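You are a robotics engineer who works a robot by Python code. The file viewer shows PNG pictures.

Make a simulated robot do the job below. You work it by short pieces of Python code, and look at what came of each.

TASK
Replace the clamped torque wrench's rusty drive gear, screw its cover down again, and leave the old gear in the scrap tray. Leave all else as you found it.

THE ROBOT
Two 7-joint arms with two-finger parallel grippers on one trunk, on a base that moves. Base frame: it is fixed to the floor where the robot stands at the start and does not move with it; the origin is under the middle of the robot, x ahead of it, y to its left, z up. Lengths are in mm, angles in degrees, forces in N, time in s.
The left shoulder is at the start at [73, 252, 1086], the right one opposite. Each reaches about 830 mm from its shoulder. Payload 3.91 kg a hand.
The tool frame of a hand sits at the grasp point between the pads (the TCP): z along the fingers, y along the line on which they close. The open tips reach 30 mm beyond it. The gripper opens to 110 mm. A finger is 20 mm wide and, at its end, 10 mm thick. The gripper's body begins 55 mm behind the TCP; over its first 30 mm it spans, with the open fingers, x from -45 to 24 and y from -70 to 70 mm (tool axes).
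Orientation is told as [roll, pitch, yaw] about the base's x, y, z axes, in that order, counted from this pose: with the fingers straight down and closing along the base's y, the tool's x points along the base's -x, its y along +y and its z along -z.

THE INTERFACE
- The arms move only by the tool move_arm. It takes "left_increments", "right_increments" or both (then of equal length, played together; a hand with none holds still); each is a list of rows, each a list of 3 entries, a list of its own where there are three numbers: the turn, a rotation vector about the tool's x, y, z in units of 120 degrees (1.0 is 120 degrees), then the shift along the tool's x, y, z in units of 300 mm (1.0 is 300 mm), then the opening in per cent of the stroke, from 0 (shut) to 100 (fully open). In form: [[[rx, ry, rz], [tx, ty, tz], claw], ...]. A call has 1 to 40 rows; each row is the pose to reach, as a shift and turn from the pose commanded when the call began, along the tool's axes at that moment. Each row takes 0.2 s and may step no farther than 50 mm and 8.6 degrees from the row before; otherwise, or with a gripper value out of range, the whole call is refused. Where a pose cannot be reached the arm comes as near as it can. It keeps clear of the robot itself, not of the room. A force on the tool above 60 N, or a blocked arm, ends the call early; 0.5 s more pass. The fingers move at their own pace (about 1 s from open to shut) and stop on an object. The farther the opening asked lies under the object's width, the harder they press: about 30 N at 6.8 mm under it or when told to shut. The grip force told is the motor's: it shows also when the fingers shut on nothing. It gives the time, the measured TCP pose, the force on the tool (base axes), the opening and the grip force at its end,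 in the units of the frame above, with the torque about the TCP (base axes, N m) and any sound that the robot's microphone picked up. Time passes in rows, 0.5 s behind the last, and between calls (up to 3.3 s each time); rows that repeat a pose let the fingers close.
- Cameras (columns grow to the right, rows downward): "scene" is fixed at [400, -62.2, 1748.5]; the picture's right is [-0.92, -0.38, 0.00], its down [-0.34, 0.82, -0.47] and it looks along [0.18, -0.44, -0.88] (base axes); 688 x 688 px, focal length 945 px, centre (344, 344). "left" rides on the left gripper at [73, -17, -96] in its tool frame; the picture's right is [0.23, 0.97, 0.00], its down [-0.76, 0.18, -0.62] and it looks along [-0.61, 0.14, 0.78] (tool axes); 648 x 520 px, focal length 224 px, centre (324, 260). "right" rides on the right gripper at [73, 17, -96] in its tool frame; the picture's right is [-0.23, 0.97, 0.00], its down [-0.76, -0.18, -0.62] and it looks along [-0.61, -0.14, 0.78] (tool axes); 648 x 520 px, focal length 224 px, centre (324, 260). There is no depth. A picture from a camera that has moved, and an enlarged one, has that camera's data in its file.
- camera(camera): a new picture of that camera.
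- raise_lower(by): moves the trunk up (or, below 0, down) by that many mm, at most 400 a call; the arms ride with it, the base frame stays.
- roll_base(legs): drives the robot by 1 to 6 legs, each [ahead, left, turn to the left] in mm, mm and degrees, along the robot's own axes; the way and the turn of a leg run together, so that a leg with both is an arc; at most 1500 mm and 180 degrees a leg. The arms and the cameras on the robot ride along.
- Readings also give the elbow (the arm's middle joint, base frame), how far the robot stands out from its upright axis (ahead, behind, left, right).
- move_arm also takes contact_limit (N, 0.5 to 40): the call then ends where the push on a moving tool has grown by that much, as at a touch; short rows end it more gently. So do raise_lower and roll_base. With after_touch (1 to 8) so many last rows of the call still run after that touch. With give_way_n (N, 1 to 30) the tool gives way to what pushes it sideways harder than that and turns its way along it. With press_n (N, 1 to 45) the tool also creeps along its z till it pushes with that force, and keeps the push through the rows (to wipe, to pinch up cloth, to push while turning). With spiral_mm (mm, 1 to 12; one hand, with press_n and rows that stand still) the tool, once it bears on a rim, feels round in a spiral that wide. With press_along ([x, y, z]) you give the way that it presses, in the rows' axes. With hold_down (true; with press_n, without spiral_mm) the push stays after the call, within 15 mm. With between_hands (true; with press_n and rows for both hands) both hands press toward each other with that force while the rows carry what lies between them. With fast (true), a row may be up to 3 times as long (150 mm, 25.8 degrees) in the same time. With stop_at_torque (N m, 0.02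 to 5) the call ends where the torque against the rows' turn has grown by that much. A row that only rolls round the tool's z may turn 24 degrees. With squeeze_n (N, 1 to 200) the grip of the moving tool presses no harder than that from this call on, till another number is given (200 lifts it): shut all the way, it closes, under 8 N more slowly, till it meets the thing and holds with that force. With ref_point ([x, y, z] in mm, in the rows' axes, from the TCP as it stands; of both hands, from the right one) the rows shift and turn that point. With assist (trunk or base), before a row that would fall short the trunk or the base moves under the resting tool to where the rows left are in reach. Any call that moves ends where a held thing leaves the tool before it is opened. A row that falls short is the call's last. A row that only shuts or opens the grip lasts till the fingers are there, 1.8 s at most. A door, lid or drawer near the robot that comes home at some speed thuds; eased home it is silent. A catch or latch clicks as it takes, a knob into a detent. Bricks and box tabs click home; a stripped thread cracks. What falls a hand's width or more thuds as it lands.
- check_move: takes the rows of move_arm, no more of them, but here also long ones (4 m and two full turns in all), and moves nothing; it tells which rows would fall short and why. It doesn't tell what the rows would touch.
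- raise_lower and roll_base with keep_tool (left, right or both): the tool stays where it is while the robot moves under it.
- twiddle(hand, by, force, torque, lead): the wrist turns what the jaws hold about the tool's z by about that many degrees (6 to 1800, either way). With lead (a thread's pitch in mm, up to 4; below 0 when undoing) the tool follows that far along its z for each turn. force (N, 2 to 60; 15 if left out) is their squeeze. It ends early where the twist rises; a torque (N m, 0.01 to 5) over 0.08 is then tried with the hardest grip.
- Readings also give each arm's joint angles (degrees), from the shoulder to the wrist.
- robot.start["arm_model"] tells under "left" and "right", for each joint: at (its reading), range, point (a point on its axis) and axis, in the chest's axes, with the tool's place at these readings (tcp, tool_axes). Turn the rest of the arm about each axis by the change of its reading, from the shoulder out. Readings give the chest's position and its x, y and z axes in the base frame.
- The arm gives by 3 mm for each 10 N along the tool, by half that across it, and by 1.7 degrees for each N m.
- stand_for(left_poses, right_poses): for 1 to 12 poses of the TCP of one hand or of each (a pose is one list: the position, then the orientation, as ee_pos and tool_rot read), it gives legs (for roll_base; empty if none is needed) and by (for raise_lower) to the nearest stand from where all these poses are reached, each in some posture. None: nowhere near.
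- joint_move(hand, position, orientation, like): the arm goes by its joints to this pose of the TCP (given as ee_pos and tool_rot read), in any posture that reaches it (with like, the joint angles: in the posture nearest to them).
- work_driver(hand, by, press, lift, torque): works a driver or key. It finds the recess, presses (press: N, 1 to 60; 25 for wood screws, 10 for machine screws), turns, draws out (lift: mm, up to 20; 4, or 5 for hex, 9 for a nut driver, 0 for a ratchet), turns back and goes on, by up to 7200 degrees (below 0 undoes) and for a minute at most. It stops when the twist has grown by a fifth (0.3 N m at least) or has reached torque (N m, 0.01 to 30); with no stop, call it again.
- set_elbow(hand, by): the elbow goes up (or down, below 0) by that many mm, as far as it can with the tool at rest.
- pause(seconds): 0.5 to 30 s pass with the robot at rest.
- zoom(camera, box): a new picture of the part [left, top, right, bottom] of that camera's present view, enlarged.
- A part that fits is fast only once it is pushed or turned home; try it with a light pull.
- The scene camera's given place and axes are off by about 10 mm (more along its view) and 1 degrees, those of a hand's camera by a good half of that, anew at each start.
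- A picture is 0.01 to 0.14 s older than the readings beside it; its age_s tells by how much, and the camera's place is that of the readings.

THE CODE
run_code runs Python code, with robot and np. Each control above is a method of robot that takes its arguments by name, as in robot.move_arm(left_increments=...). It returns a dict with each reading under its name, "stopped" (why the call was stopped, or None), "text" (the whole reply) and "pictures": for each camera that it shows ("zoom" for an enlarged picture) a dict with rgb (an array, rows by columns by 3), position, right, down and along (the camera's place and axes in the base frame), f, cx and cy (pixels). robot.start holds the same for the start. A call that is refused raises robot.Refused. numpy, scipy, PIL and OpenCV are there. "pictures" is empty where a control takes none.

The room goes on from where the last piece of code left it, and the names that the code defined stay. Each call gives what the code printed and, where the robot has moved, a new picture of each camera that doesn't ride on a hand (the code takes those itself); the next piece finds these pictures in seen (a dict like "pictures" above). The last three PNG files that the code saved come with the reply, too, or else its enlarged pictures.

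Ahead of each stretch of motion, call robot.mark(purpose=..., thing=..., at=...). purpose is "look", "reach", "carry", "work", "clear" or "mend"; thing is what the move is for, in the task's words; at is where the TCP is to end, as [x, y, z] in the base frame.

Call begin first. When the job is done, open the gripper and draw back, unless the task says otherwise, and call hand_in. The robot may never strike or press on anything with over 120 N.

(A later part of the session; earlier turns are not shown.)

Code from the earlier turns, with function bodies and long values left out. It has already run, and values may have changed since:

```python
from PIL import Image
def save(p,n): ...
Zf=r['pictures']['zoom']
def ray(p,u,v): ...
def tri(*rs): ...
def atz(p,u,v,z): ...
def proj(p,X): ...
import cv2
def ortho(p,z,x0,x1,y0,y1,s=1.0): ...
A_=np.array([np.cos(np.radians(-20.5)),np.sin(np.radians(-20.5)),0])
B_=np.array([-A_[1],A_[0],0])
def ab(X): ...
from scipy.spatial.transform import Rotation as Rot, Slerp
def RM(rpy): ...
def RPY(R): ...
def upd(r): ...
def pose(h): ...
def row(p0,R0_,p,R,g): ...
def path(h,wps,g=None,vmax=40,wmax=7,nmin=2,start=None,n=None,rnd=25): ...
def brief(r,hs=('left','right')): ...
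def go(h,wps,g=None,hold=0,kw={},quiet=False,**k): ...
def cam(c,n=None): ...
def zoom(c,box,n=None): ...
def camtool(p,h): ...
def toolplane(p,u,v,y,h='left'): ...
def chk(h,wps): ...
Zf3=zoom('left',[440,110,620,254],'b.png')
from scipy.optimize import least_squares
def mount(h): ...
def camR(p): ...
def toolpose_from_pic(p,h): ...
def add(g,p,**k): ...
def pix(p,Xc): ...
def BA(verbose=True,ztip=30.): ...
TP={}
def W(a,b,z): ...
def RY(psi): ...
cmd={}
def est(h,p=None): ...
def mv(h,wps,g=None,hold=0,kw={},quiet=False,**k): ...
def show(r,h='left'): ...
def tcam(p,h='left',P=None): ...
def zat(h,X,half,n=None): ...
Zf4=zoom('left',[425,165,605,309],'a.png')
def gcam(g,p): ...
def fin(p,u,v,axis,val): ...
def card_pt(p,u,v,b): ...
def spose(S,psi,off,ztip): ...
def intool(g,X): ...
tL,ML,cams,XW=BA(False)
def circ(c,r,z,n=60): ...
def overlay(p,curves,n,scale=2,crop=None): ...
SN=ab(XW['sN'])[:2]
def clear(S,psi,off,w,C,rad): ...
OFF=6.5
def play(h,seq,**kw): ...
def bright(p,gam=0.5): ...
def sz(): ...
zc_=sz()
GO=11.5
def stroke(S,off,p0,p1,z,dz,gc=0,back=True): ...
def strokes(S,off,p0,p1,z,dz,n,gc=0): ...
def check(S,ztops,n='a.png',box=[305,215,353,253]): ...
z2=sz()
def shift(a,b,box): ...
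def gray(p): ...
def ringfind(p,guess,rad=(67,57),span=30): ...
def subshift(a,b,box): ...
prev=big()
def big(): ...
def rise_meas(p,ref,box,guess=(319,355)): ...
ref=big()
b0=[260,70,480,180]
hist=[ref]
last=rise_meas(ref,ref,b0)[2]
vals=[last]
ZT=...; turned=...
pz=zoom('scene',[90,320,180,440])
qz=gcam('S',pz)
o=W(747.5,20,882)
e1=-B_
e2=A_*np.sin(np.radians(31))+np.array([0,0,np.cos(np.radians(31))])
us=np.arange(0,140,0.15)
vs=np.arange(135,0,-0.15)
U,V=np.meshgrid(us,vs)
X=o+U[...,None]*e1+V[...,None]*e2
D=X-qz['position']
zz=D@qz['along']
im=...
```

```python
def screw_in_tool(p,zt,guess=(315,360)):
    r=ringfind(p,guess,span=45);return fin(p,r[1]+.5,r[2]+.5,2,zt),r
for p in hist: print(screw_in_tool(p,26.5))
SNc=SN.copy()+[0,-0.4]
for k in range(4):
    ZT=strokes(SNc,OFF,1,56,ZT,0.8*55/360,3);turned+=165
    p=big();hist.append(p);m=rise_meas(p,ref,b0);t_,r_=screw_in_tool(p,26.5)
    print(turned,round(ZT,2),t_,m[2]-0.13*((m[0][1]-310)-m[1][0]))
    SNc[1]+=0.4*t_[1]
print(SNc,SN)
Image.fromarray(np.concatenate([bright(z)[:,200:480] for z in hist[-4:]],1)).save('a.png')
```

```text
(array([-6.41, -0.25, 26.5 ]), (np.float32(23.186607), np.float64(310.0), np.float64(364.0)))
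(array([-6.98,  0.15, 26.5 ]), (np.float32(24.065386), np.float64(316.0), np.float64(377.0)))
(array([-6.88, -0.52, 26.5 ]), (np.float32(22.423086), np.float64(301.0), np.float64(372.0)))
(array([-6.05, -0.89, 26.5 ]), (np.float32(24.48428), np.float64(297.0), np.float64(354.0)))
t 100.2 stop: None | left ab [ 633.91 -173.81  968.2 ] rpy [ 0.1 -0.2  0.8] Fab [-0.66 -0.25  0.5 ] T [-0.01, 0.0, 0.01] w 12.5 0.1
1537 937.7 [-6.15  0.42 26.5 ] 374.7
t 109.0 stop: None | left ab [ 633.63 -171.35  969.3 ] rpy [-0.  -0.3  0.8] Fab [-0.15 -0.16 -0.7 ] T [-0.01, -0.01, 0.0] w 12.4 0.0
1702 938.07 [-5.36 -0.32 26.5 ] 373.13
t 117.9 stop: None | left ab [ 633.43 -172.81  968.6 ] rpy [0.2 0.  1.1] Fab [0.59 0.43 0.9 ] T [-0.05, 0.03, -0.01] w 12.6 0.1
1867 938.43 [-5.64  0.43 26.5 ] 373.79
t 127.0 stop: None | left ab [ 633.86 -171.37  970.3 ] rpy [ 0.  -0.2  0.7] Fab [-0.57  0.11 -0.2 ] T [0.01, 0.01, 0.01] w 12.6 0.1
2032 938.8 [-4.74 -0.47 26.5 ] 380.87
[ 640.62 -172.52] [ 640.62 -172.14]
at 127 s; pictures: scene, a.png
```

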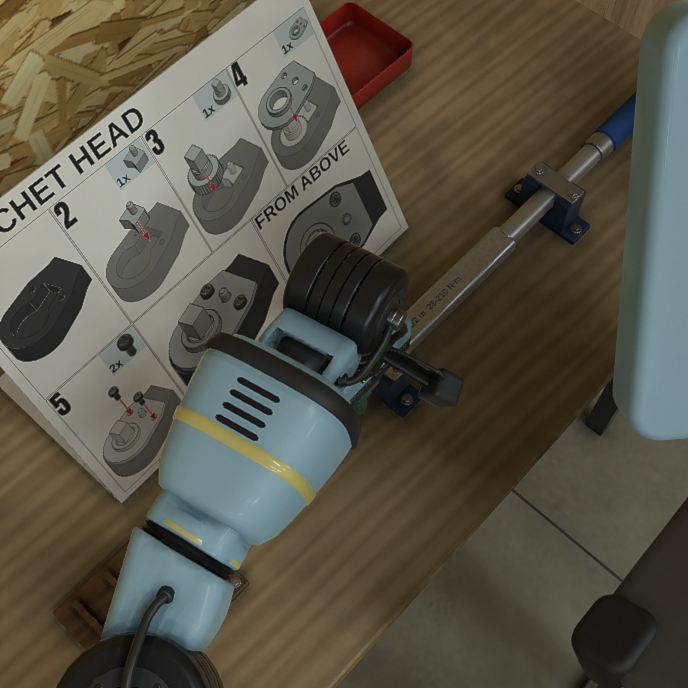

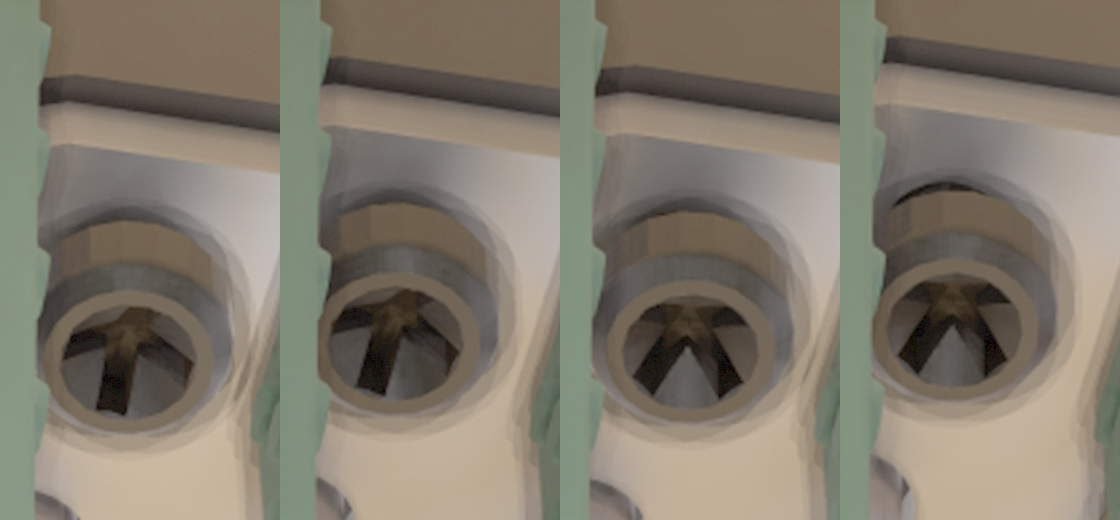

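```python
ZG=937.1
robot.mark(purpose='work',thing='near cover screw (lift out)',at=spose(SNc,1,OFF,ZG+5)[0].tolist())
r=play('left',[(*spose(SNc,1,OFF,ZG),GO),(*spose(SNc,1,OFF,ZG),GO),(*spose(SNc,1,OFF,ZG),0)]);show(r)
pa=big()
r=play('left',[(*spose(SNc,1,OFF,ZG+d),0) for d in (1,2,3,4,5)],contact_limit=5);show(r)
pb=big()
Image.fromarray(np.concatenate([bright(z) for z in (pa,pb)],1)).save('a.png')
```

```text
t 128.0 stop: None | left ab [ 633.76 -171.41  966.  ] rpy [-0.  -0.1  0.8] Fab [-0.92  0.19  0.1 ] T [-0.03, 0.0, -0.02] w 7.3 30.4
t 129.3 stop: None | left ab [ 634.65 -172.36  971.9 ] rpy [-0.  -0.1  0.8] Fab [ 0.04 -0.09  0.1 ] T [0.04, 0.02, -0.01] w 7.3 30.0
at 129 s; pictures: scene, a.png
```

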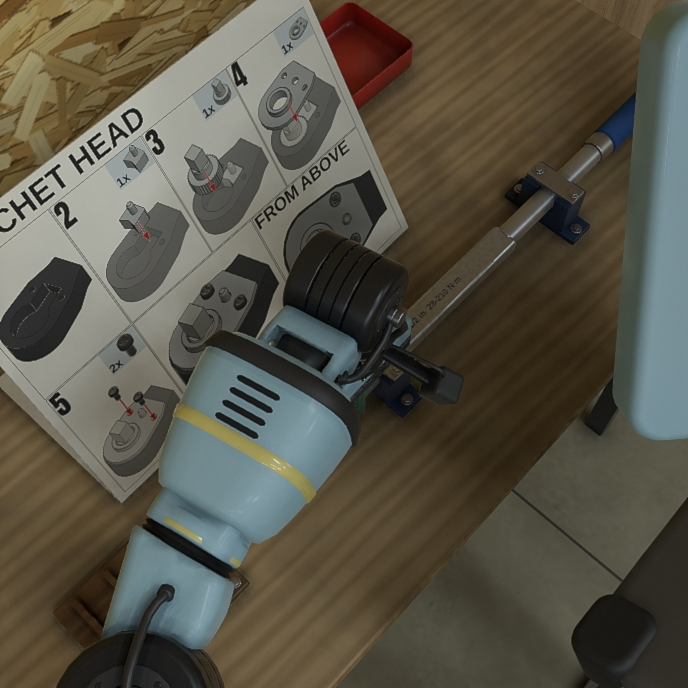

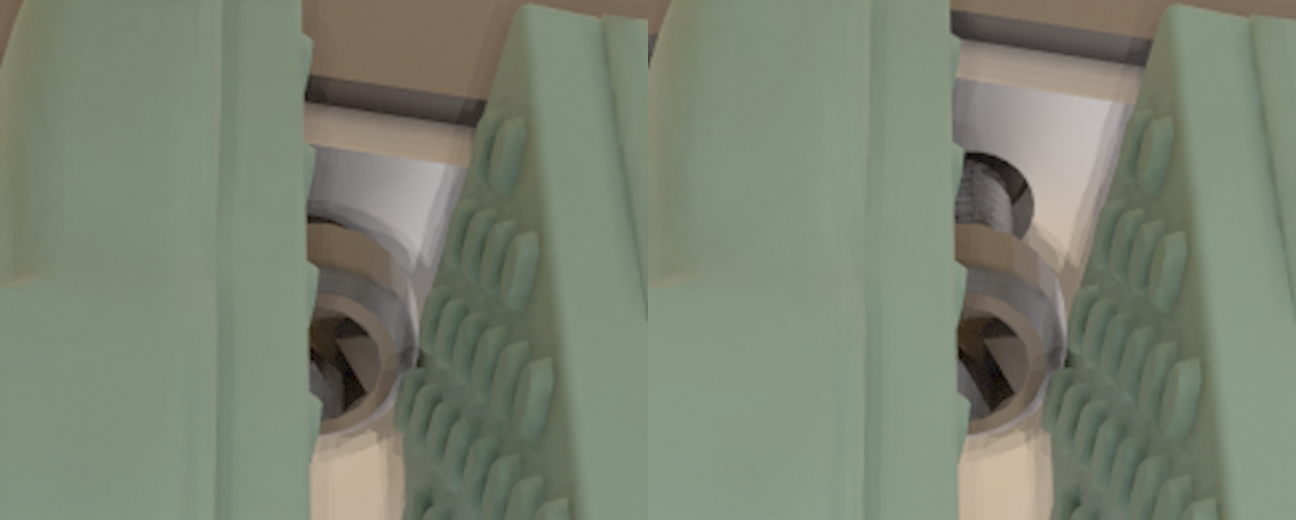

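```python
H1=ab(XW['h1']);H2=ab(XW['h2']);print(H1,H2)
tg=spose(H1[:2],1,OFF,H1[2]+17)
robot.mark(purpose='carry',thing='near cover screw to the screw block',at=spose(H1[:2],1,OFF,H1[2]+1)[0].tolist())
wp=[spose(SNc,1,OFF,962),spose(SNc+[-4,12],1,OFF,975),spose([628,-100],1,OFF,978),spose(H1[:2]+[0,-25],1,OFF,962),spose(H1[:2],1,OFF,940),tg]
r=mv('left',wp,vmax=25)
Z9=zoom('left',[285,175,375,247],'a.png');L9=cam('left','b.png')
q=tcam(Z9,P=cmd['left']);print(proj(q,XW['h1']),proj(q,XW['h2']))
overlay(q,[circ(H1,2.9,H1[2],30),circ(H2,2.9,H2[2],30)],'a.png')
```

```text
[625.17  79.54 900.6 ] [625.68 107.57 900.27]
t 132.6 stop: None | left ab [618.3   79.25 945.9 ] rpy [ 0.  -0.1  0.7] Fab [ 0.59  0.43 -0.5 ] T [0.01, 0.01, 0.03] w 7.3 30.1
[304.35 342.16] [560.27 401.08]
at 133 s; pictures: scene, b.png, a.png
```

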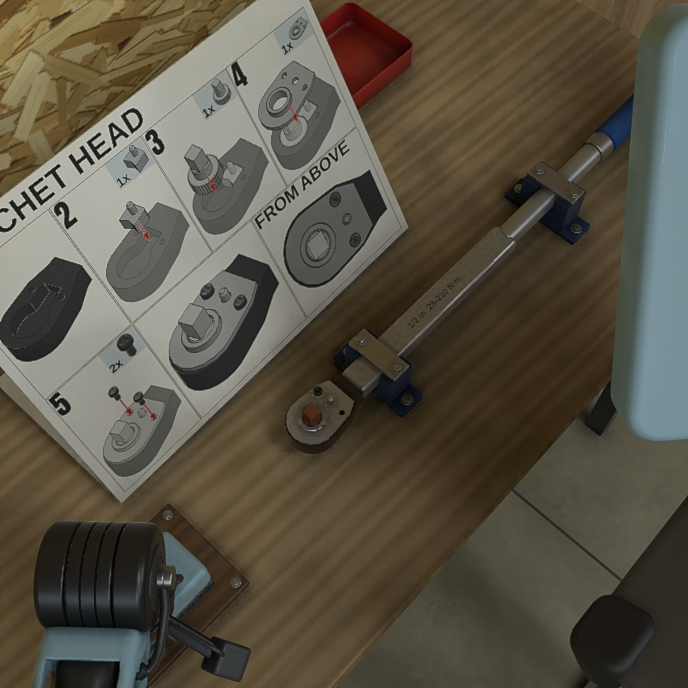

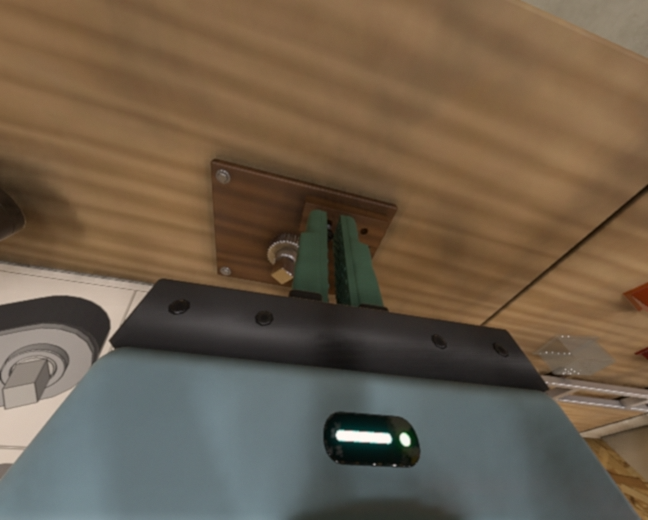

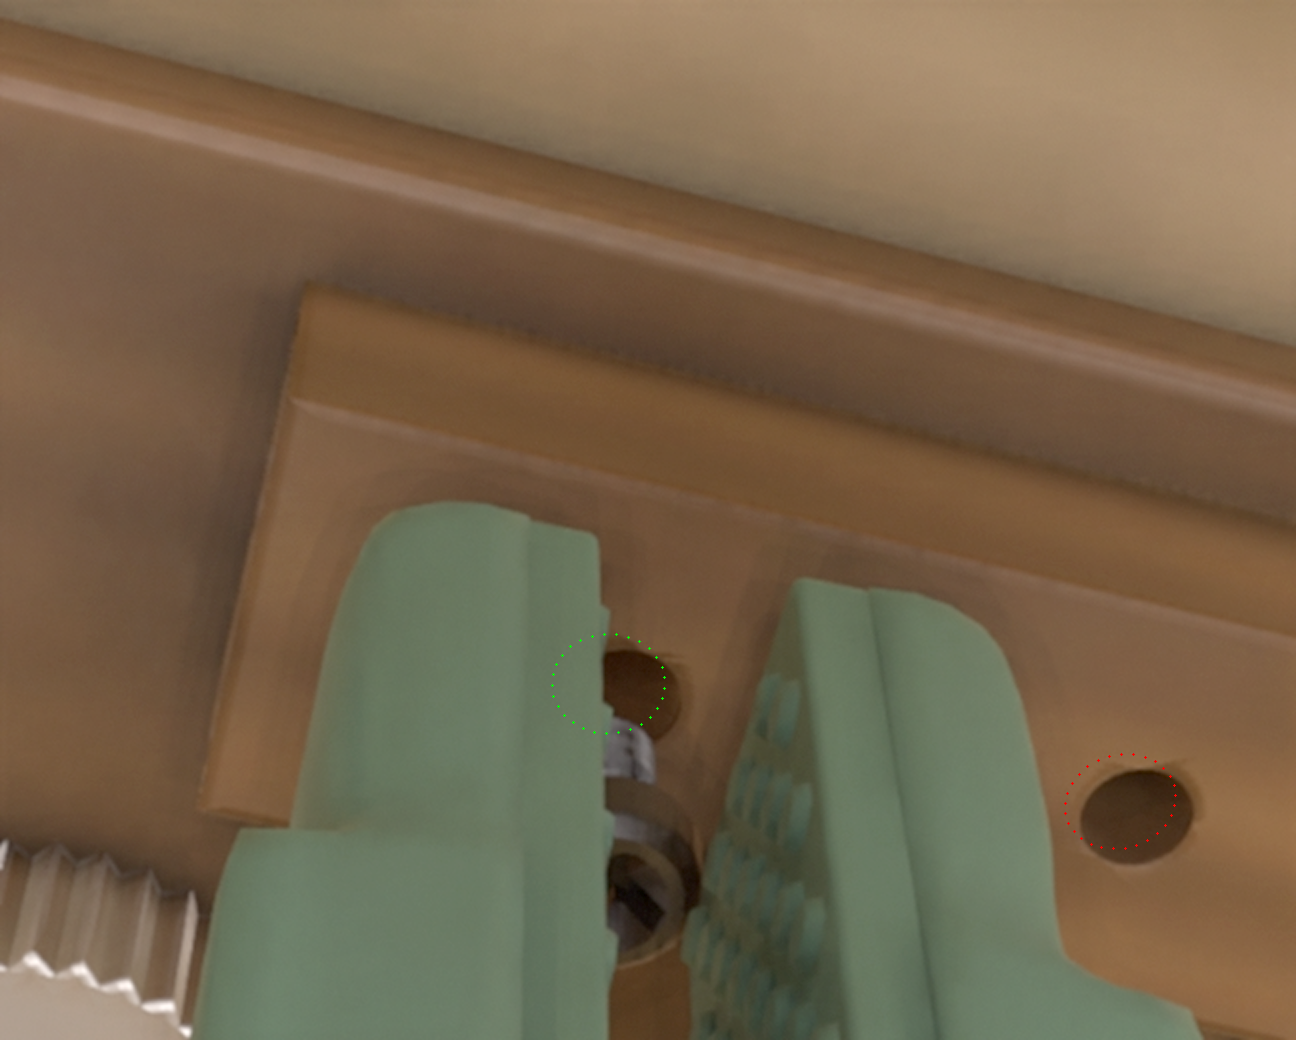

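```python
Zf9=zoom('left',[200,150,410,318],'b.png')
pb=big()
def tcirc(x,y,z,r,n=40): return [np.array([x+r*np.cos(t),y+r*np.sin(t),z]) for t in np.linspace(0,2*np.pi,n)]
def toolcam(p):
    q=dict(p);q['position']=tL;q['right'],q['down'],q['along']=ML[:,0],ML[:,1],ML[:,2];return q
overlay(toolcam(pb),[tcirc(-6.3,0,26.5,3.6),tcirc(-6.3,0,30.3,4.5),tcirc(-6.3,0,38.3,2.4)],'a.png')
```

```text
at 133 s; pictures: b.png, a.png
```

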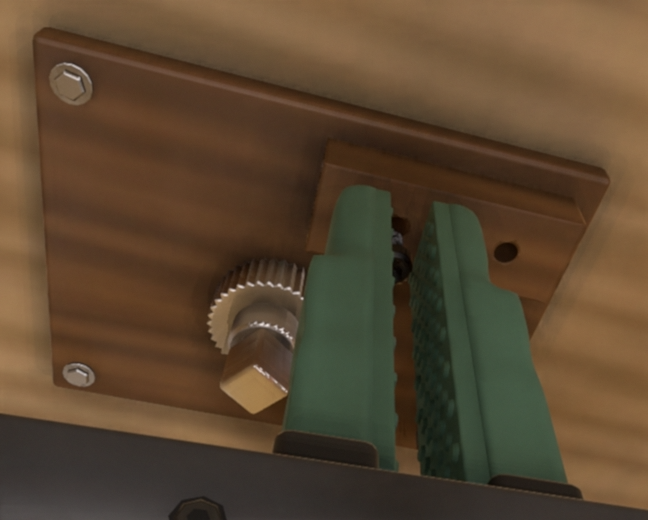

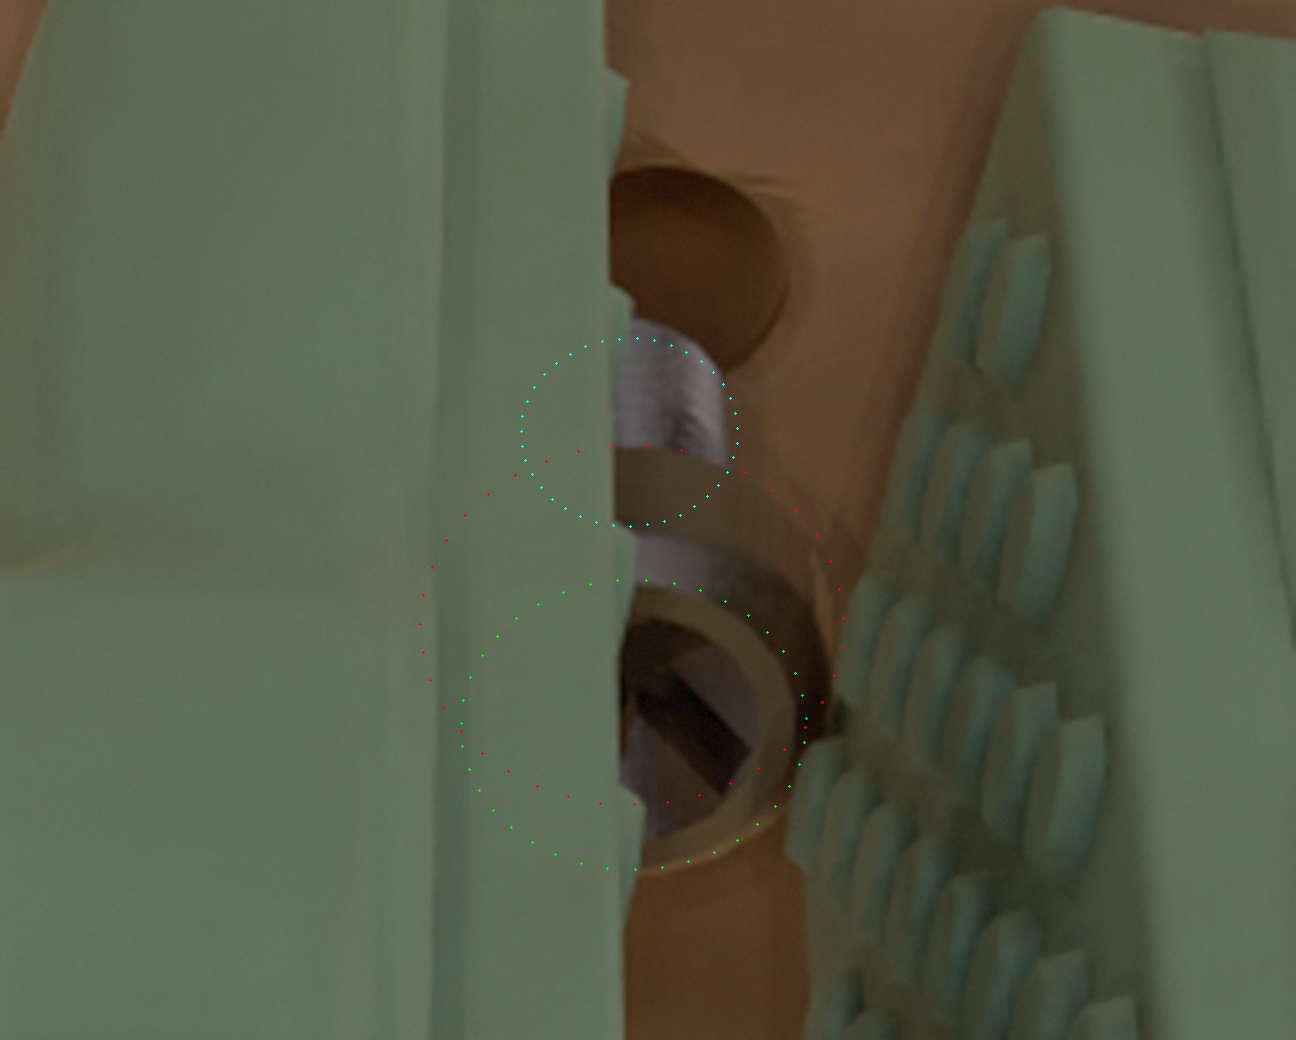

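```python
add('L9',Zf9,b1=(68,84),b2=(78,377),ng=(254,389));add('L9',Z9,h2=(568.5,408.7),h1=(312.5,349.5))
add('L4',Zf4,ng=(337,348));add('L3',Zf3,ng=(302,326));add('S',Zf,ng=(331,327))
e=est('left',Z9);TP['L9']=((e[0]+cmd['left'][0])/2,cmd['left'][1])
tL,ML,cams,XW=BA()
print(intool('L9',XW['h1']),intool('L9',XW['h2']))
```

```text
cost 46.357827000392945 96 mount [ 0.61 -3.12 -3.   -0.48 -0.36  0.14  0.28  0.75  0.12] sd [0.59 0.37 0.61 0.22 0.13 0.09 0.1  0.1  0.49]
b1 [613.6    0.97 888.28]
b2 [705.84  -0.33 887.94]
cBL [747.37  20.78 882.14]
cBR [ 745.93 -394.62  889.78]
h1 [625.16  80.09 900.59]
h2 [625.69 108.1  900.36]
ng [665.75  54.12 921.43]
pin [ 656.63 -173.31  939.85]
sF [ 672.03 -172.54  937.45]
sN [ 640.74 -172.04  937.85]
L1 [-0.88  0.38 -0.    0.07 -0.07 -0.13]
L2 [ 0.08  0.36  0.21  0.01 -0.01 -0.06]
L3 [ 0.32 -0.01  0.34 -0.14 -0.13  0.12]
L4 [-0.05 -0.13 -0.06  0.02  0.06  0.04]
L5 [-0.19 -0.22  0.04  0.06  0.03 -0.04]
L6 [ 0.11  0.45 -0.14 -0.01  0.02 -0.02]
L9 [-0.12 -0.17 -0.18 -0.03  0.02  0.09]
S [ 3.    2.52 -6.27 -0.38  0.    0.76]
[-6.79  0.89 46.22] [-7.76 28.89 46.46]
at 133 s; pictures: none, as the robot has not moved
```

```python
def tmove(h,steps,g,**kw):
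    P,R=cmd[h];r=play(h,[(P+R@np.array(s,float),R,g) for s in steps],**kw)
    if r['stopped']:
        # commanded pose lies on the line of the rows: take z from readings
        e=est(h)[0];d=R.T@(e-P);S=np.array([[0,0,0]]+[list(s) for s in steps],float)
        if abs(S[-1,2])>1e-6:
            o=np.argsort(S[:,2]);d[0]=np.interp(d[2],S[o,2],S[o,0]);d[1]=np.interp(d[2],S[o,2],S[o,1])
        cmd[h]=(P+R@d,R)
    return r
robot.mark(purpose='carry',thing='near cover screw into the screw block',at=spose(H1[:2],1,OFF,H1[2]+1)[0].tolist())
r=tmove('left',[(-.45,1.1,3),(-.45,1.1,5.5),(-.45,1.1,7),(-.45,1.1,8.5),(-.45,1.1,10.5),(-.45,1.1,13),(-.45,1.1,15)],0,contact_limit=3);show(r)
pb=big();Image.fromarray(bright(pb)).save('a.png');print(ab(cmd['left'][0]))
```

```text
t 133.9 stop: stopped in row 4 (left hand): the force on the tool changed by as much as was asked; the commanded pose now lies on the row's line, as far along as the tool got | left ab [620.32  81.29 942.6 ] rpy [-0.  -0.1  0.8] Fab [ 0.17 -1.32  0.5 ] T [0.02, 0.01, 0.0] w 7.3 29.8
  > stopped in row 4 (left hand): the force on the tool changed by as much as was asked; the commanded pose now lies on the row's line, as far along as the tool got
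[619.1   80.54 942.63]
at 134 s; pictures: scene, a.png
```

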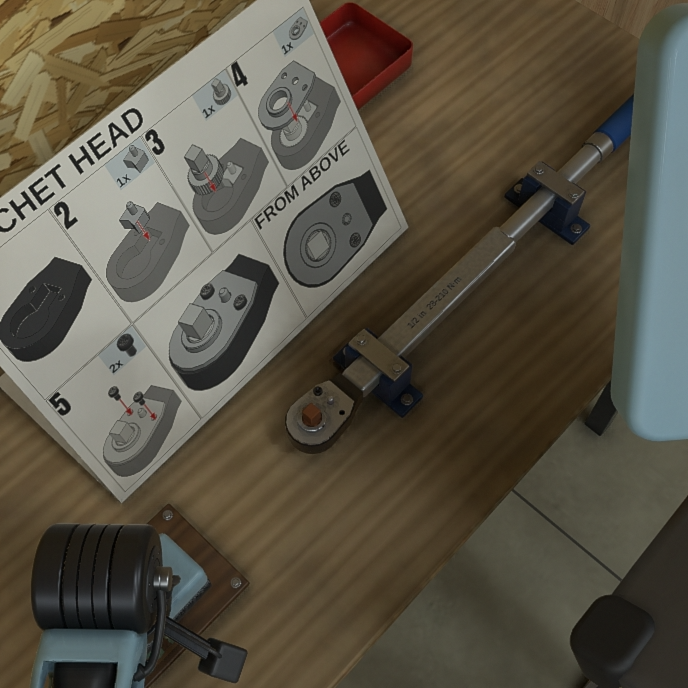

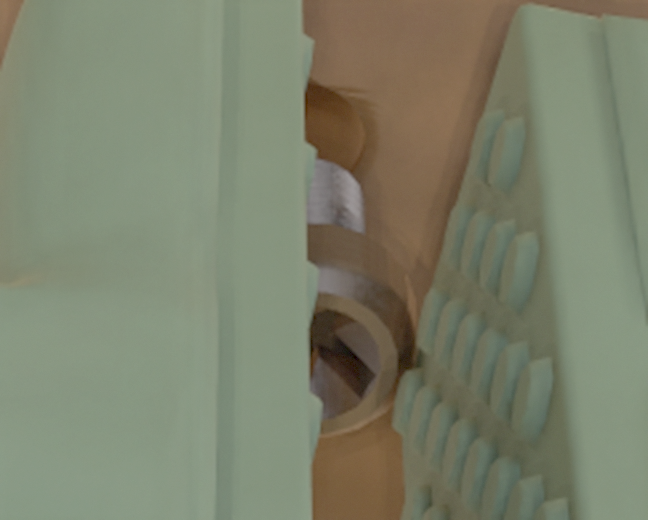

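```python
Z10=zoom('left',[285,175,375,247]);Zf10=zoom('left',[200,150,410,318])
overlay(tcam(Z10,P=cmd['left']),[circ(ab(XW['h1']),2.9,900.6,30),circ(ab(XW['h2']),2.9,900.4,30)],'a.png')
save(Zf10,'b.png')
r=upd(robot.pause(seconds=0.5));show(r)
```

```text
t 134.4 stop: None | left ab [620.35  81.19 942.6 ] rpy [-0.  -0.1  0.8] Fab [-0.52 -0.62 -1.  ] T [0.02, 0.04, 0.02] w 7.3 30.4
at 134 s; pictures: scene, a.png, b.png
```

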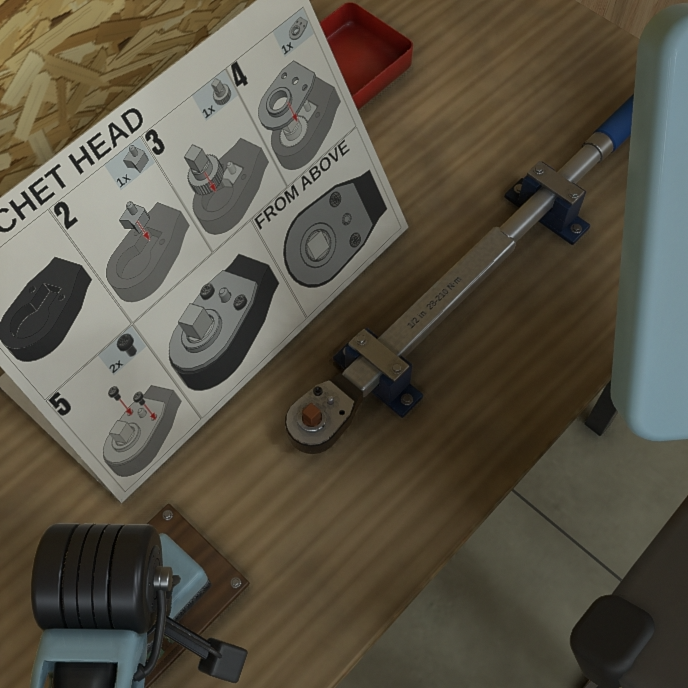

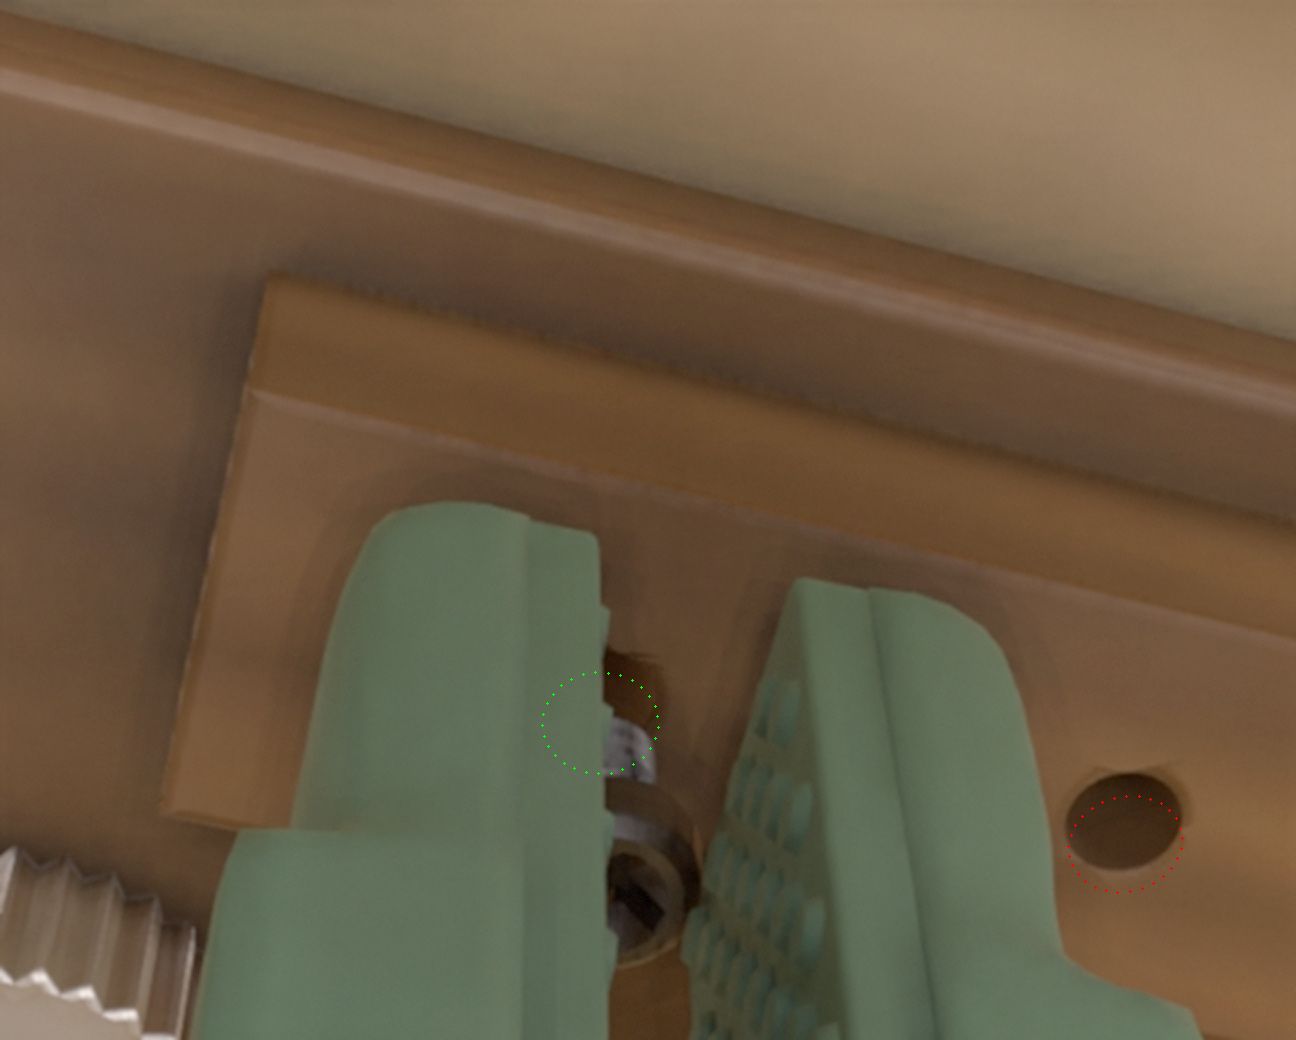

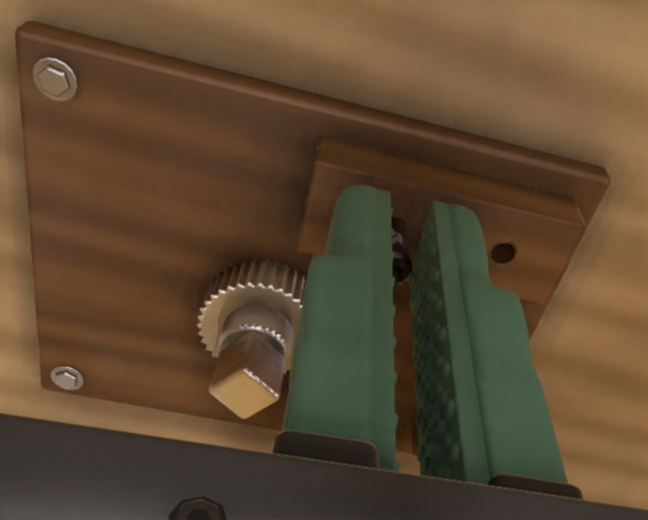

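```python
def locate(items,R,P0,rot=False):
    """items: (pic,X,uv) -> tool pose"""
    def f(x):
        Rr=R@Rot.from_rotvec(x[3:],degrees=True).as_matrix()
        r=list(x[3:]/(0.2 if rot else 0.01))
        for p,X,uv in items: r+=list((proj(tcam(p,P=(P0+x[:3],Rr)),X)-uv)/1.0)
        return r
    s=least_squares(f,np.zeros(6));return P0+s.x[:3],R@Rot.from_rotvec(s.x[3:],degrees=True).as_matrix(),np.round(s.fun[3:],1)
P9,R9,e=locate([(Zf9,XW['b1'],(68,84)),(Zf9,XW['b2'],(78,377)),(Zf9,XW['ng'],(254,389)),(Z9,XW['h2'],(568.5,408.7))],cmd['left'][1],cmd['left'][0],True);print(ab(P9),RPY(R9),e)
P10,R10,e=locate([(Zf10,XW['b1'],(53,79)),(Zf10,XW['b2'],(66,379)),(Zf10,XW['ng'],(244,394)),(Z10,XW['h2'],(562,411))],cmd['left'][1],cmd['left'][0],True);print(ab(P10),RPY(R10),e)
print(R10.T@(XW['h1']-P10), ab(est('left')[0]))
```

```text
[618.44  79.1  946.66] [  0.05   0.01 -19.68] [ 0.4 -0.2 -0.4 -0.3  0.   0.3 -0.1  0.1]
[620.23  81.03 942.74] [  0.    -0.01 -19.56] [-0.1 -0.1 -0.1  0.2  0.2 -0.5 -0.   0.2]
[-4.9  -1.02 42.16] [620.29  81.83 942.63]
at 134 s; pictures: none, as the robot has not moved
```

```python
def holepix(p,X,P,r=2.9,span=25):
    """find a dark round hole near the predicted place; returns pixel"""
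    q=tcam(p,P=P);c=ab(X);pts=np.array([proj(q,x) for x in circ(c,r,c[2],48)]);c0=proj(q,X)
    g=gray(p);from scipy.ndimage import map_coordinates as mc
    nrm=(pts-c0)/np.linalg.norm(pts-c0,axis=1)[:,None];best=None
    for du in np.arange(-span,span+.1,.5):
        dv=np.arange(-span,span+.1,.5)[:,None]
        f=lambda k: mc(g,[pts[None,:,1]+k*nrm[None,:,1]+dv-.5,pts[None,:,0]+k*nrm[None,:,0]+du+0*dv-.5],order=1)
        s=np.clip(f(2)-f(-2),-10,20).mean(1);i=s.argmax()
        if best is None or s[i]>best[0]: best=(s[i],c0+[du,dv[i,0]])
    return best[1],best[0]
def track(pref,uv,p,half=14,span=30):
    A=gray(pref);B=gray(p);u,v=int(uv[0]),int(uv[1])
    T=A[v-half:v+half,u-half:u+half];x0=max(0,u-half-span);y0=max(0,v-half-span)
    m=cv2.matchTemplate(B[y0:v+half+span,x0:u+half+span],T,cv2.TM_CCOEFF_NORMED);_,s,_,l=cv2.minMaxLoc(m)
    def sub(a,b,c): return 0.5*(a-c)/(a-2*b+c)
    dx=sub(*m[l[1],l[0]-1:l[0]+2]) if 0<l[0]<m.shape[1]-1 else 0;dy=sub(*m[l[1]-1:l[1]+2,l[0]]) if 0<l[1]<m.shape[0]-1 else 0
    return np.array([x0+l[0]+dx+half+uv[0]-u,y0+l[1]+dy+half+uv[1]-v]),s
def fixloc(hole='h2'):
    Z=zoom('left',[285,175,375,247]);Zf_=zoom('left',[200,150,410,318]);it=[]
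    for n,uv,hf in(('b1',(53,79),22),('b2',(66,379),18),('ng',(244,394),22)):
        u,s=track(Zf10,uv,Zf_,hf,45);it.append((Zf_,XW[n],u))
    u,s=holepix(Z,XW[hole],cmd['left']);it.append((Z,XW[hole],u))
    P,R,e=locate(it,cmd['left'][1],cmd['left'][0],True);print('loc',ab(P),'cmd',ab(cmd['left'][0]),'res',np.abs(e).max());return P,R
r=tmove('left',[(1.45,-.82,1),(1.45,-.82,2.2)],0);show(r)
P,R=fixloc();print(R.T@(XW['h1']-P))
pb=big();Image.fromarray(bright(pb)).save('a.png')
```

```text
t 135.1 stop: None | left ab [618.59  79.9  940.  ] rpy [ 0.  -0.1  0.7] Fab [0.47 0.18 0.1 ] T [-0.03, 0.0, -0.01] w 7.3 30.0
loc [618.69  79.55 940.84] cmd [617.67  79.69 940.43] res 0.9
[-6.49  0.4  40.26]
at 135 s; pictures: scene, a.png
```

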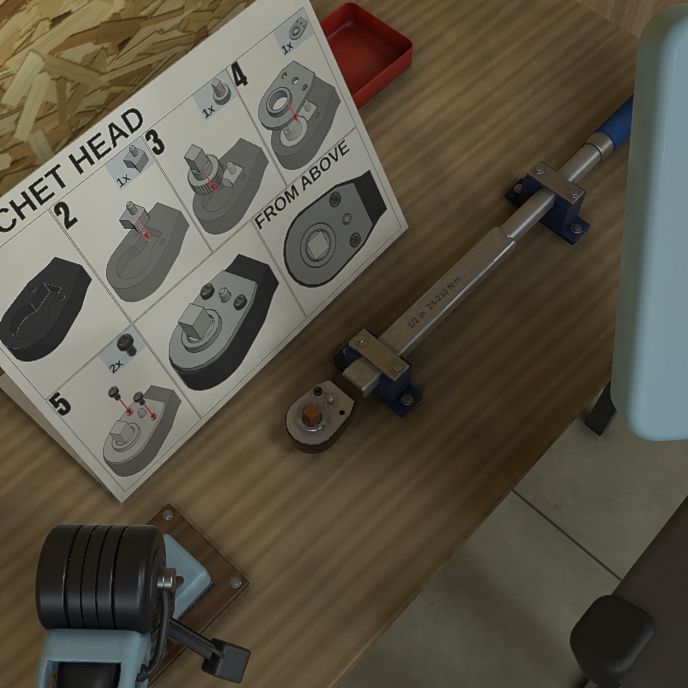

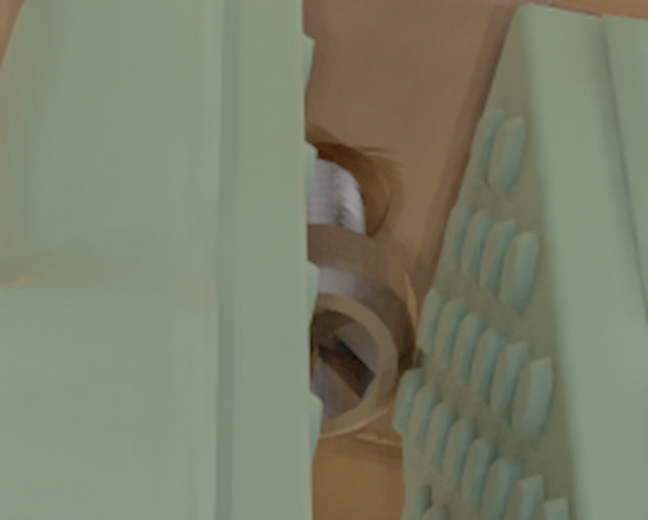

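```python
r=tmove('left',[(0,.4,d) for d in (1,2,3.2,5,7,8.5,9.3)],0,contact_limit=5);show(r)
P,R=fixloc();print(R.T@(XW['h1']-P))
pb=big();Image.fromarray(bright(pb)).save('a.png')
```

```text
t 137.0 stop: None | left ab [618.38  80.46 933.6 ] rpy [ 0.  -0.2  0.8] Fab [0.45 0.81 2.9 ] T [0.02, -0.03, -0.05] w 7.3 30.6
loc [618.77  80.03 932.77] cmd [617.66  80.09 931.13] res 0.5
[-6.39 -0.06 32.18]
at 137 s; pictures: scene, a.png
```

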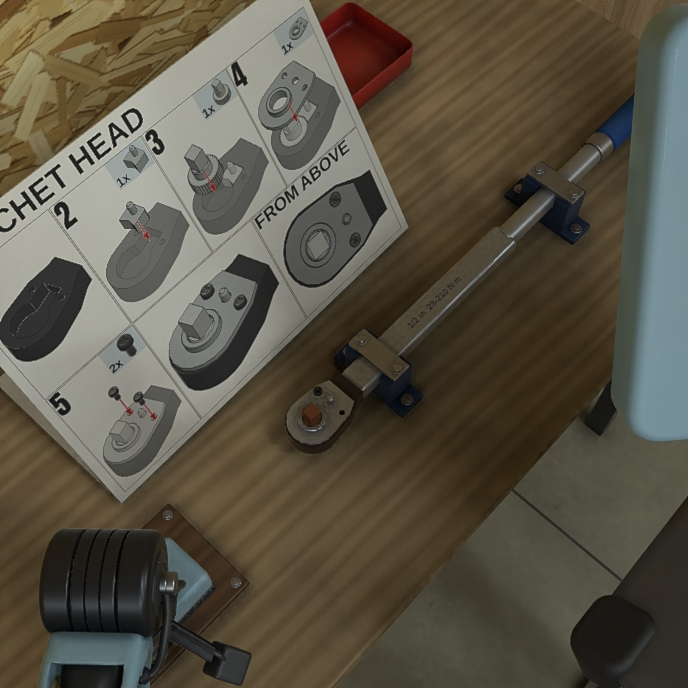

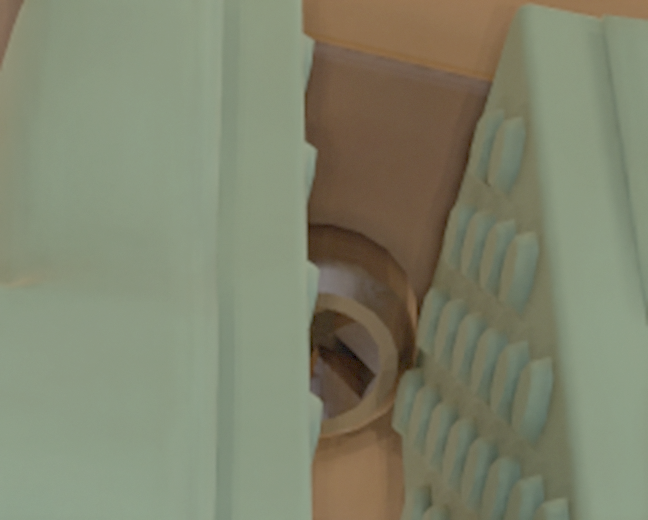

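```python
GRASP1=(P.copy(),R.copy());CMD1=cmd['left']
SF=ab(XW['sF'])[:2];PIN=ab(XW['pin'])[:2];G=np.array([657.05,-148.2])
for psi in (-65,-60,-55,-50,-10,-5,0,5): print(psi,[round(float(clear(SF,psi,-6.5,w,C,r_)),1) for w in (12.6,8.5) for C,r_ in((G,13.5),(PIN,3))])
robot.mark(purpose='clear',thing='near cover screw in the block',at=(cmd['left'][0]+[0,0,15]).tolist())
r=tmove('left',[(0,0,-1.2),(0,0,-1.2)],0);
r=tmove('left',[(0,0,0)],GO)
a0_=ab(cmd['left'][0])
tg=spose(SF,-55,-OFF,943.5)
robot.mark(purpose='reach',thing='far cover screw',at=tg[0].tolist())
wp=[(W(a0_[0],a0_[1],950),RY(1)),(W(622,60,985),RY(-5)),(W(655,-100,1005),RY(-42)),spose(SF+[0,6],-55,-OFF,972),spose(SF,-55,-OFF,960),tg]
r=mv('left',wp,vmax=25)
Z11=zoom('left',[285,175,375,247])
q=tcam(Z11,P=cmd['left'])
overlay(q,[circ(SF,3.6,937.5,30),circ(PIN,2,939.85,30),circ(G,13.5,937.7),circ(ab(XW['sN']),2.85,934,30)],'a.png')
```

```text
-65 [11.6, -0.7, 11.4, -0.7]
-60 [12.2, 0.5, 11.8, 0.5]
-55 [12.0, 1.7, 11.7, 1.7]
-50 [11.4, 2.8, 11.3, 2.8]
-10 [2.8, 8.9, 3.5, 8.6]
-5 [1.6, 9.5, 2.6, 9.0]
0 [0.5, 10.1, 1.8, 9.4]
5 [-0.4, 10.2, 1.1, 9.5]
t 141.5 stop: None | left ab [ 676.32 -179.3   973.3 ] rpy [  0.    0.3 -55.1] Fab [ 0.58 -0.42  0.3 ] T [0.02, 0.01, 0.03] w 12.3 0.1
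at 142 s; pictures: scene, a.png
```

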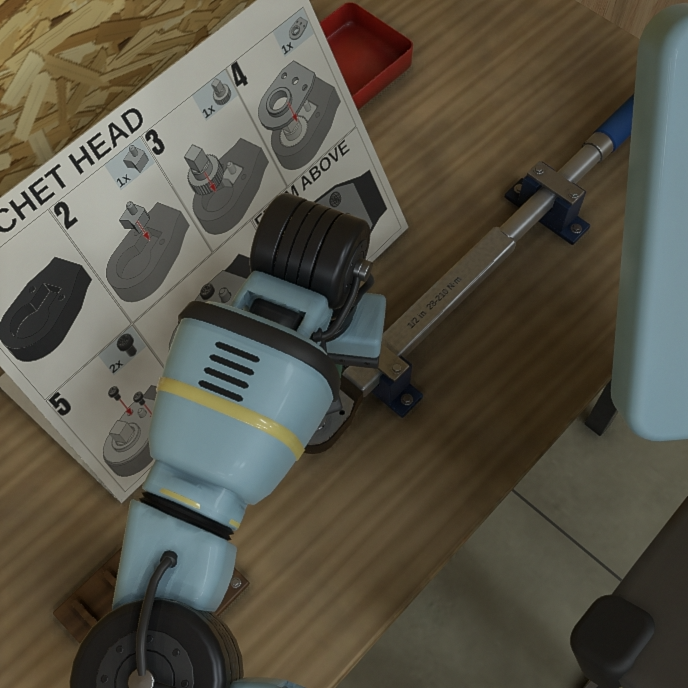

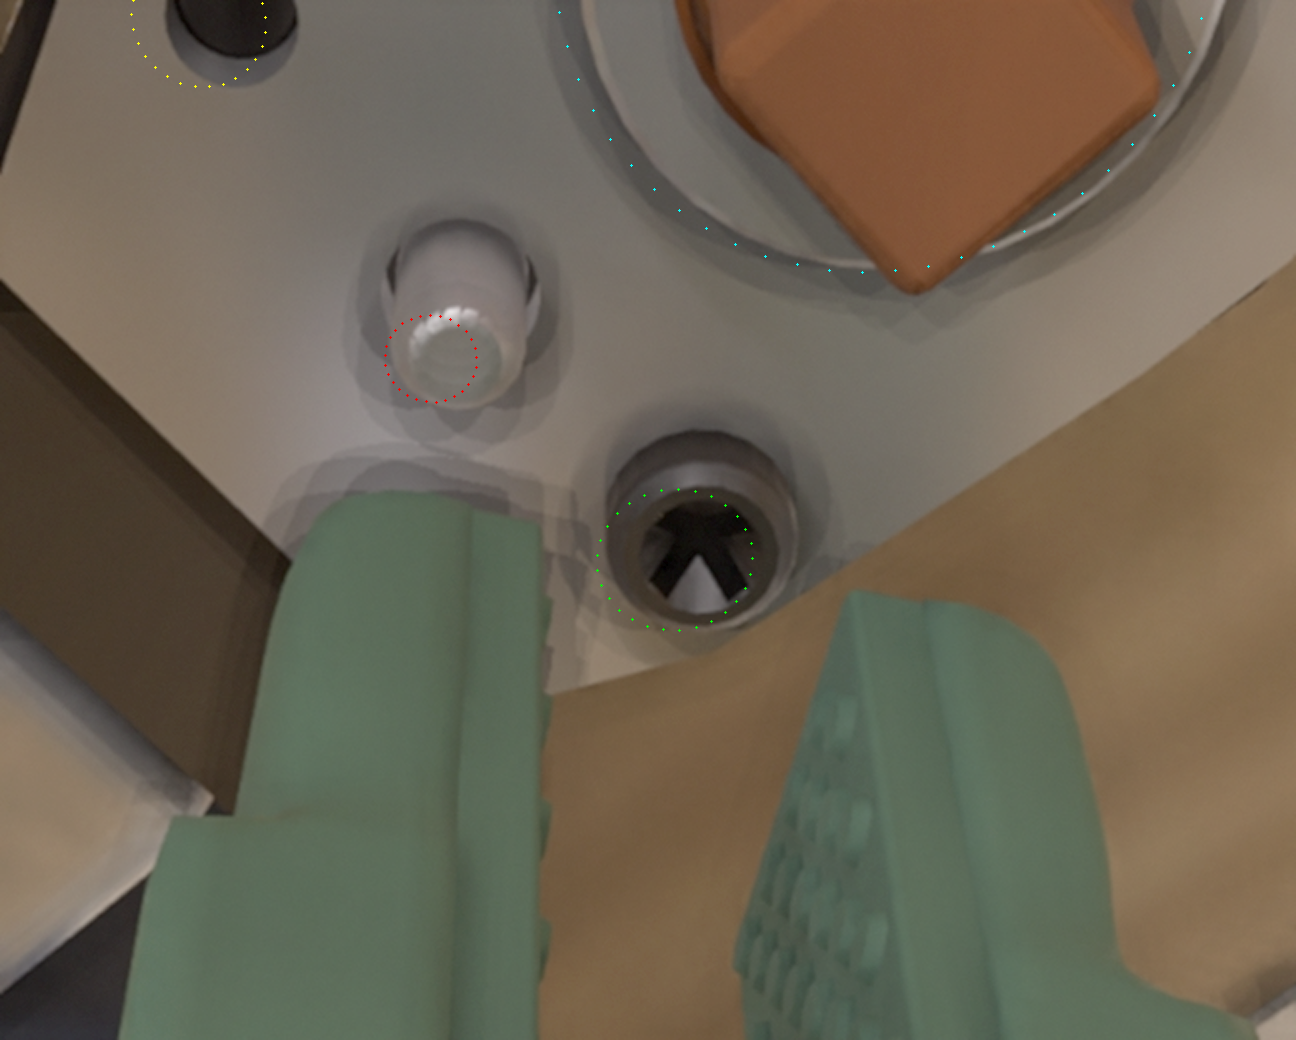

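```python
add('L11',Z11,sF=(350,277.5),pin=(228,180))
TP['L11']=est('left',Z11)
tL,ML,cams,XW=BA(False);print(ab(XW['sN']),ab(XW['sF']),ab(XW['pin']))
t_=intool('L11',XW['sF']);print(t_)
P,R=cmd['left'];Sobs=ab(P+R@t_);print(Sobs)
SFc=SF+0.75*(Sobs[:2]-SF)
r=play('left',[(*spose(SFc,-55,-OFF,z),GO) for z in (942,940,938,936.3,935,934.2)],contact_limit=5);show(r)
def big2(): return zoom('left',[313,198,353,230])
p=big2();overlay(toolcam(p),[tcirc(6.5,0,26.5,3.6),tcirc(6.5,0,30.3,4.5)],'a.png',scale=1)
```

```text
[ 641.06 -172.02  937.51] [ 672.33 -172.41  937.13] [ 657.07 -173.33  939.46]
[ 6.84  1.07 36.29]
[ 672.71 -171.66  937.21]
t 142.9 stop: None | left ab [ 675.56 -176.7   964.2 ] rpy [  0.    0.3 -55.1] Fab [-0.43 -0.27 -0.1 ] T [-0.01, -0.02, 0.0] w 12.3 0.1
at 143 s; pictures: scene, a.png
```

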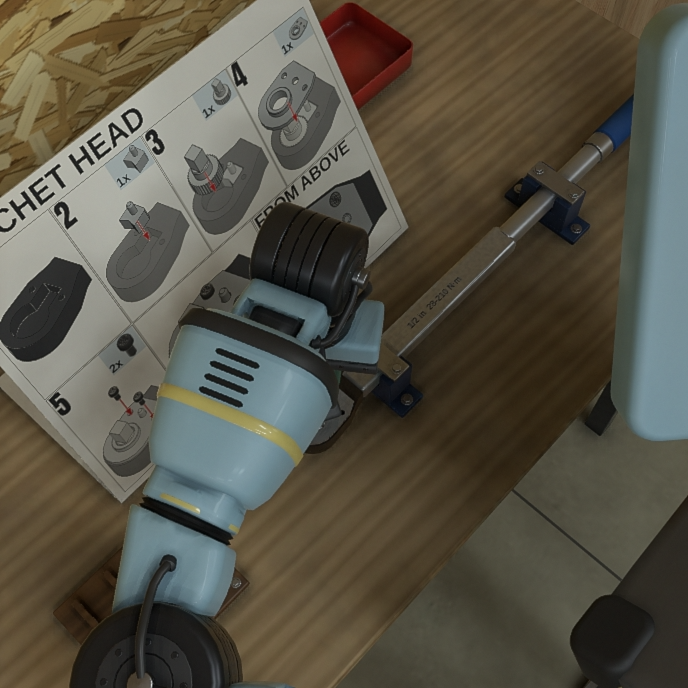

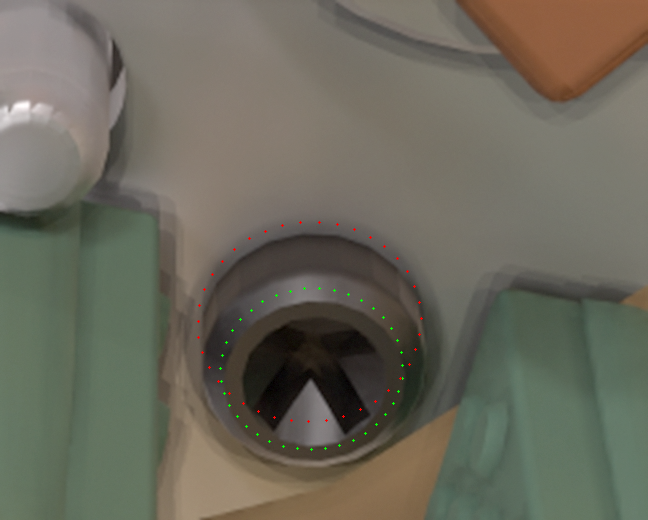

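```python
def big2(): return zoom('left',[310,196,350,228])
ref2=big2();save(ref2,'b.png')
def meas2(p):
    r=ringfind(p,(360,410),rad=(71,64),span=48)
    u,s=track(ref2,(66,180),p,55,60)
    return fin(p,r[1]+.5,r[2]+.5,2,26.5),r[2]-u[1],round(float(r[0]),1),round(s,2)
print(meas2(ref2))
ZT=934.3;turned=0;hist=[ref2]
robot.mark(purpose='work',thing='far cover screw (undo)',at=spose(SFc,-55,-OFF,ZT+2.5)[0].tolist())
for k in range(3):
    ZT=strokes(SFc,-OFF,-55,-2,ZT,0.8*53/360,3);turned+=159
    p=big2();hist.append(p);m=meas2(p);print(turned,round(ZT,2),m)
    if m[2]>12: SFc=SFc+0.4*m[0][1]*np.array([np.sin(np.radians(55)),np.cos(np.radians(55))])
Image.fromarray(np.concatenate([bright(z)[:,0:520] for z in hist],1)).resize((1560,390)).save('a.png')
```

```text
(array([ 6.06,  0.1 , 26.5 ]), np.float64(231.99365234375), 14.2, 1.0)
t 151.9 stop: None | left ab [ 676.89 -176.53  963.7 ] rpy [ -0.    0.2 -55.1] Fab [-0.32 -0.01  0.2 ] T [0.02, -0.02, -0.01] w 12.2 0.1
159 934.65 (array([ 6.96, -1.15, 26.5 ]), np.float64(243.07595825195312), 15.0, 0.7)
t 160.7 stop: None | left ab [ 675.76 -176.09  965.2 ] rpy [  0.2   0.1 -55.2] Fab [-0.75 -0.28  0.1 ] T [0.01, -0.01, 0.02] w 12.4 0.1
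318 935.01 (array([ 6.51, -0.91, 26.5 ]), np.float64(238.05810546875), 14.7, 0.76)
t 170.1 stop: None | left ab [ 676.2  -176.68  964.6 ] rpy [  0.1  -0.1 -55.1] Fab [ 0.35  0.77 -0.4 ] T [-0.01, 0.02, 0.04] w 12.2 0.0
477 935.36 (array([ 7.08, -0.44, 26.5 ]), np.float64(244.48812866210938), 15.6, 0.96)
at 170 s; pictures: scene, b.png, a.png
```

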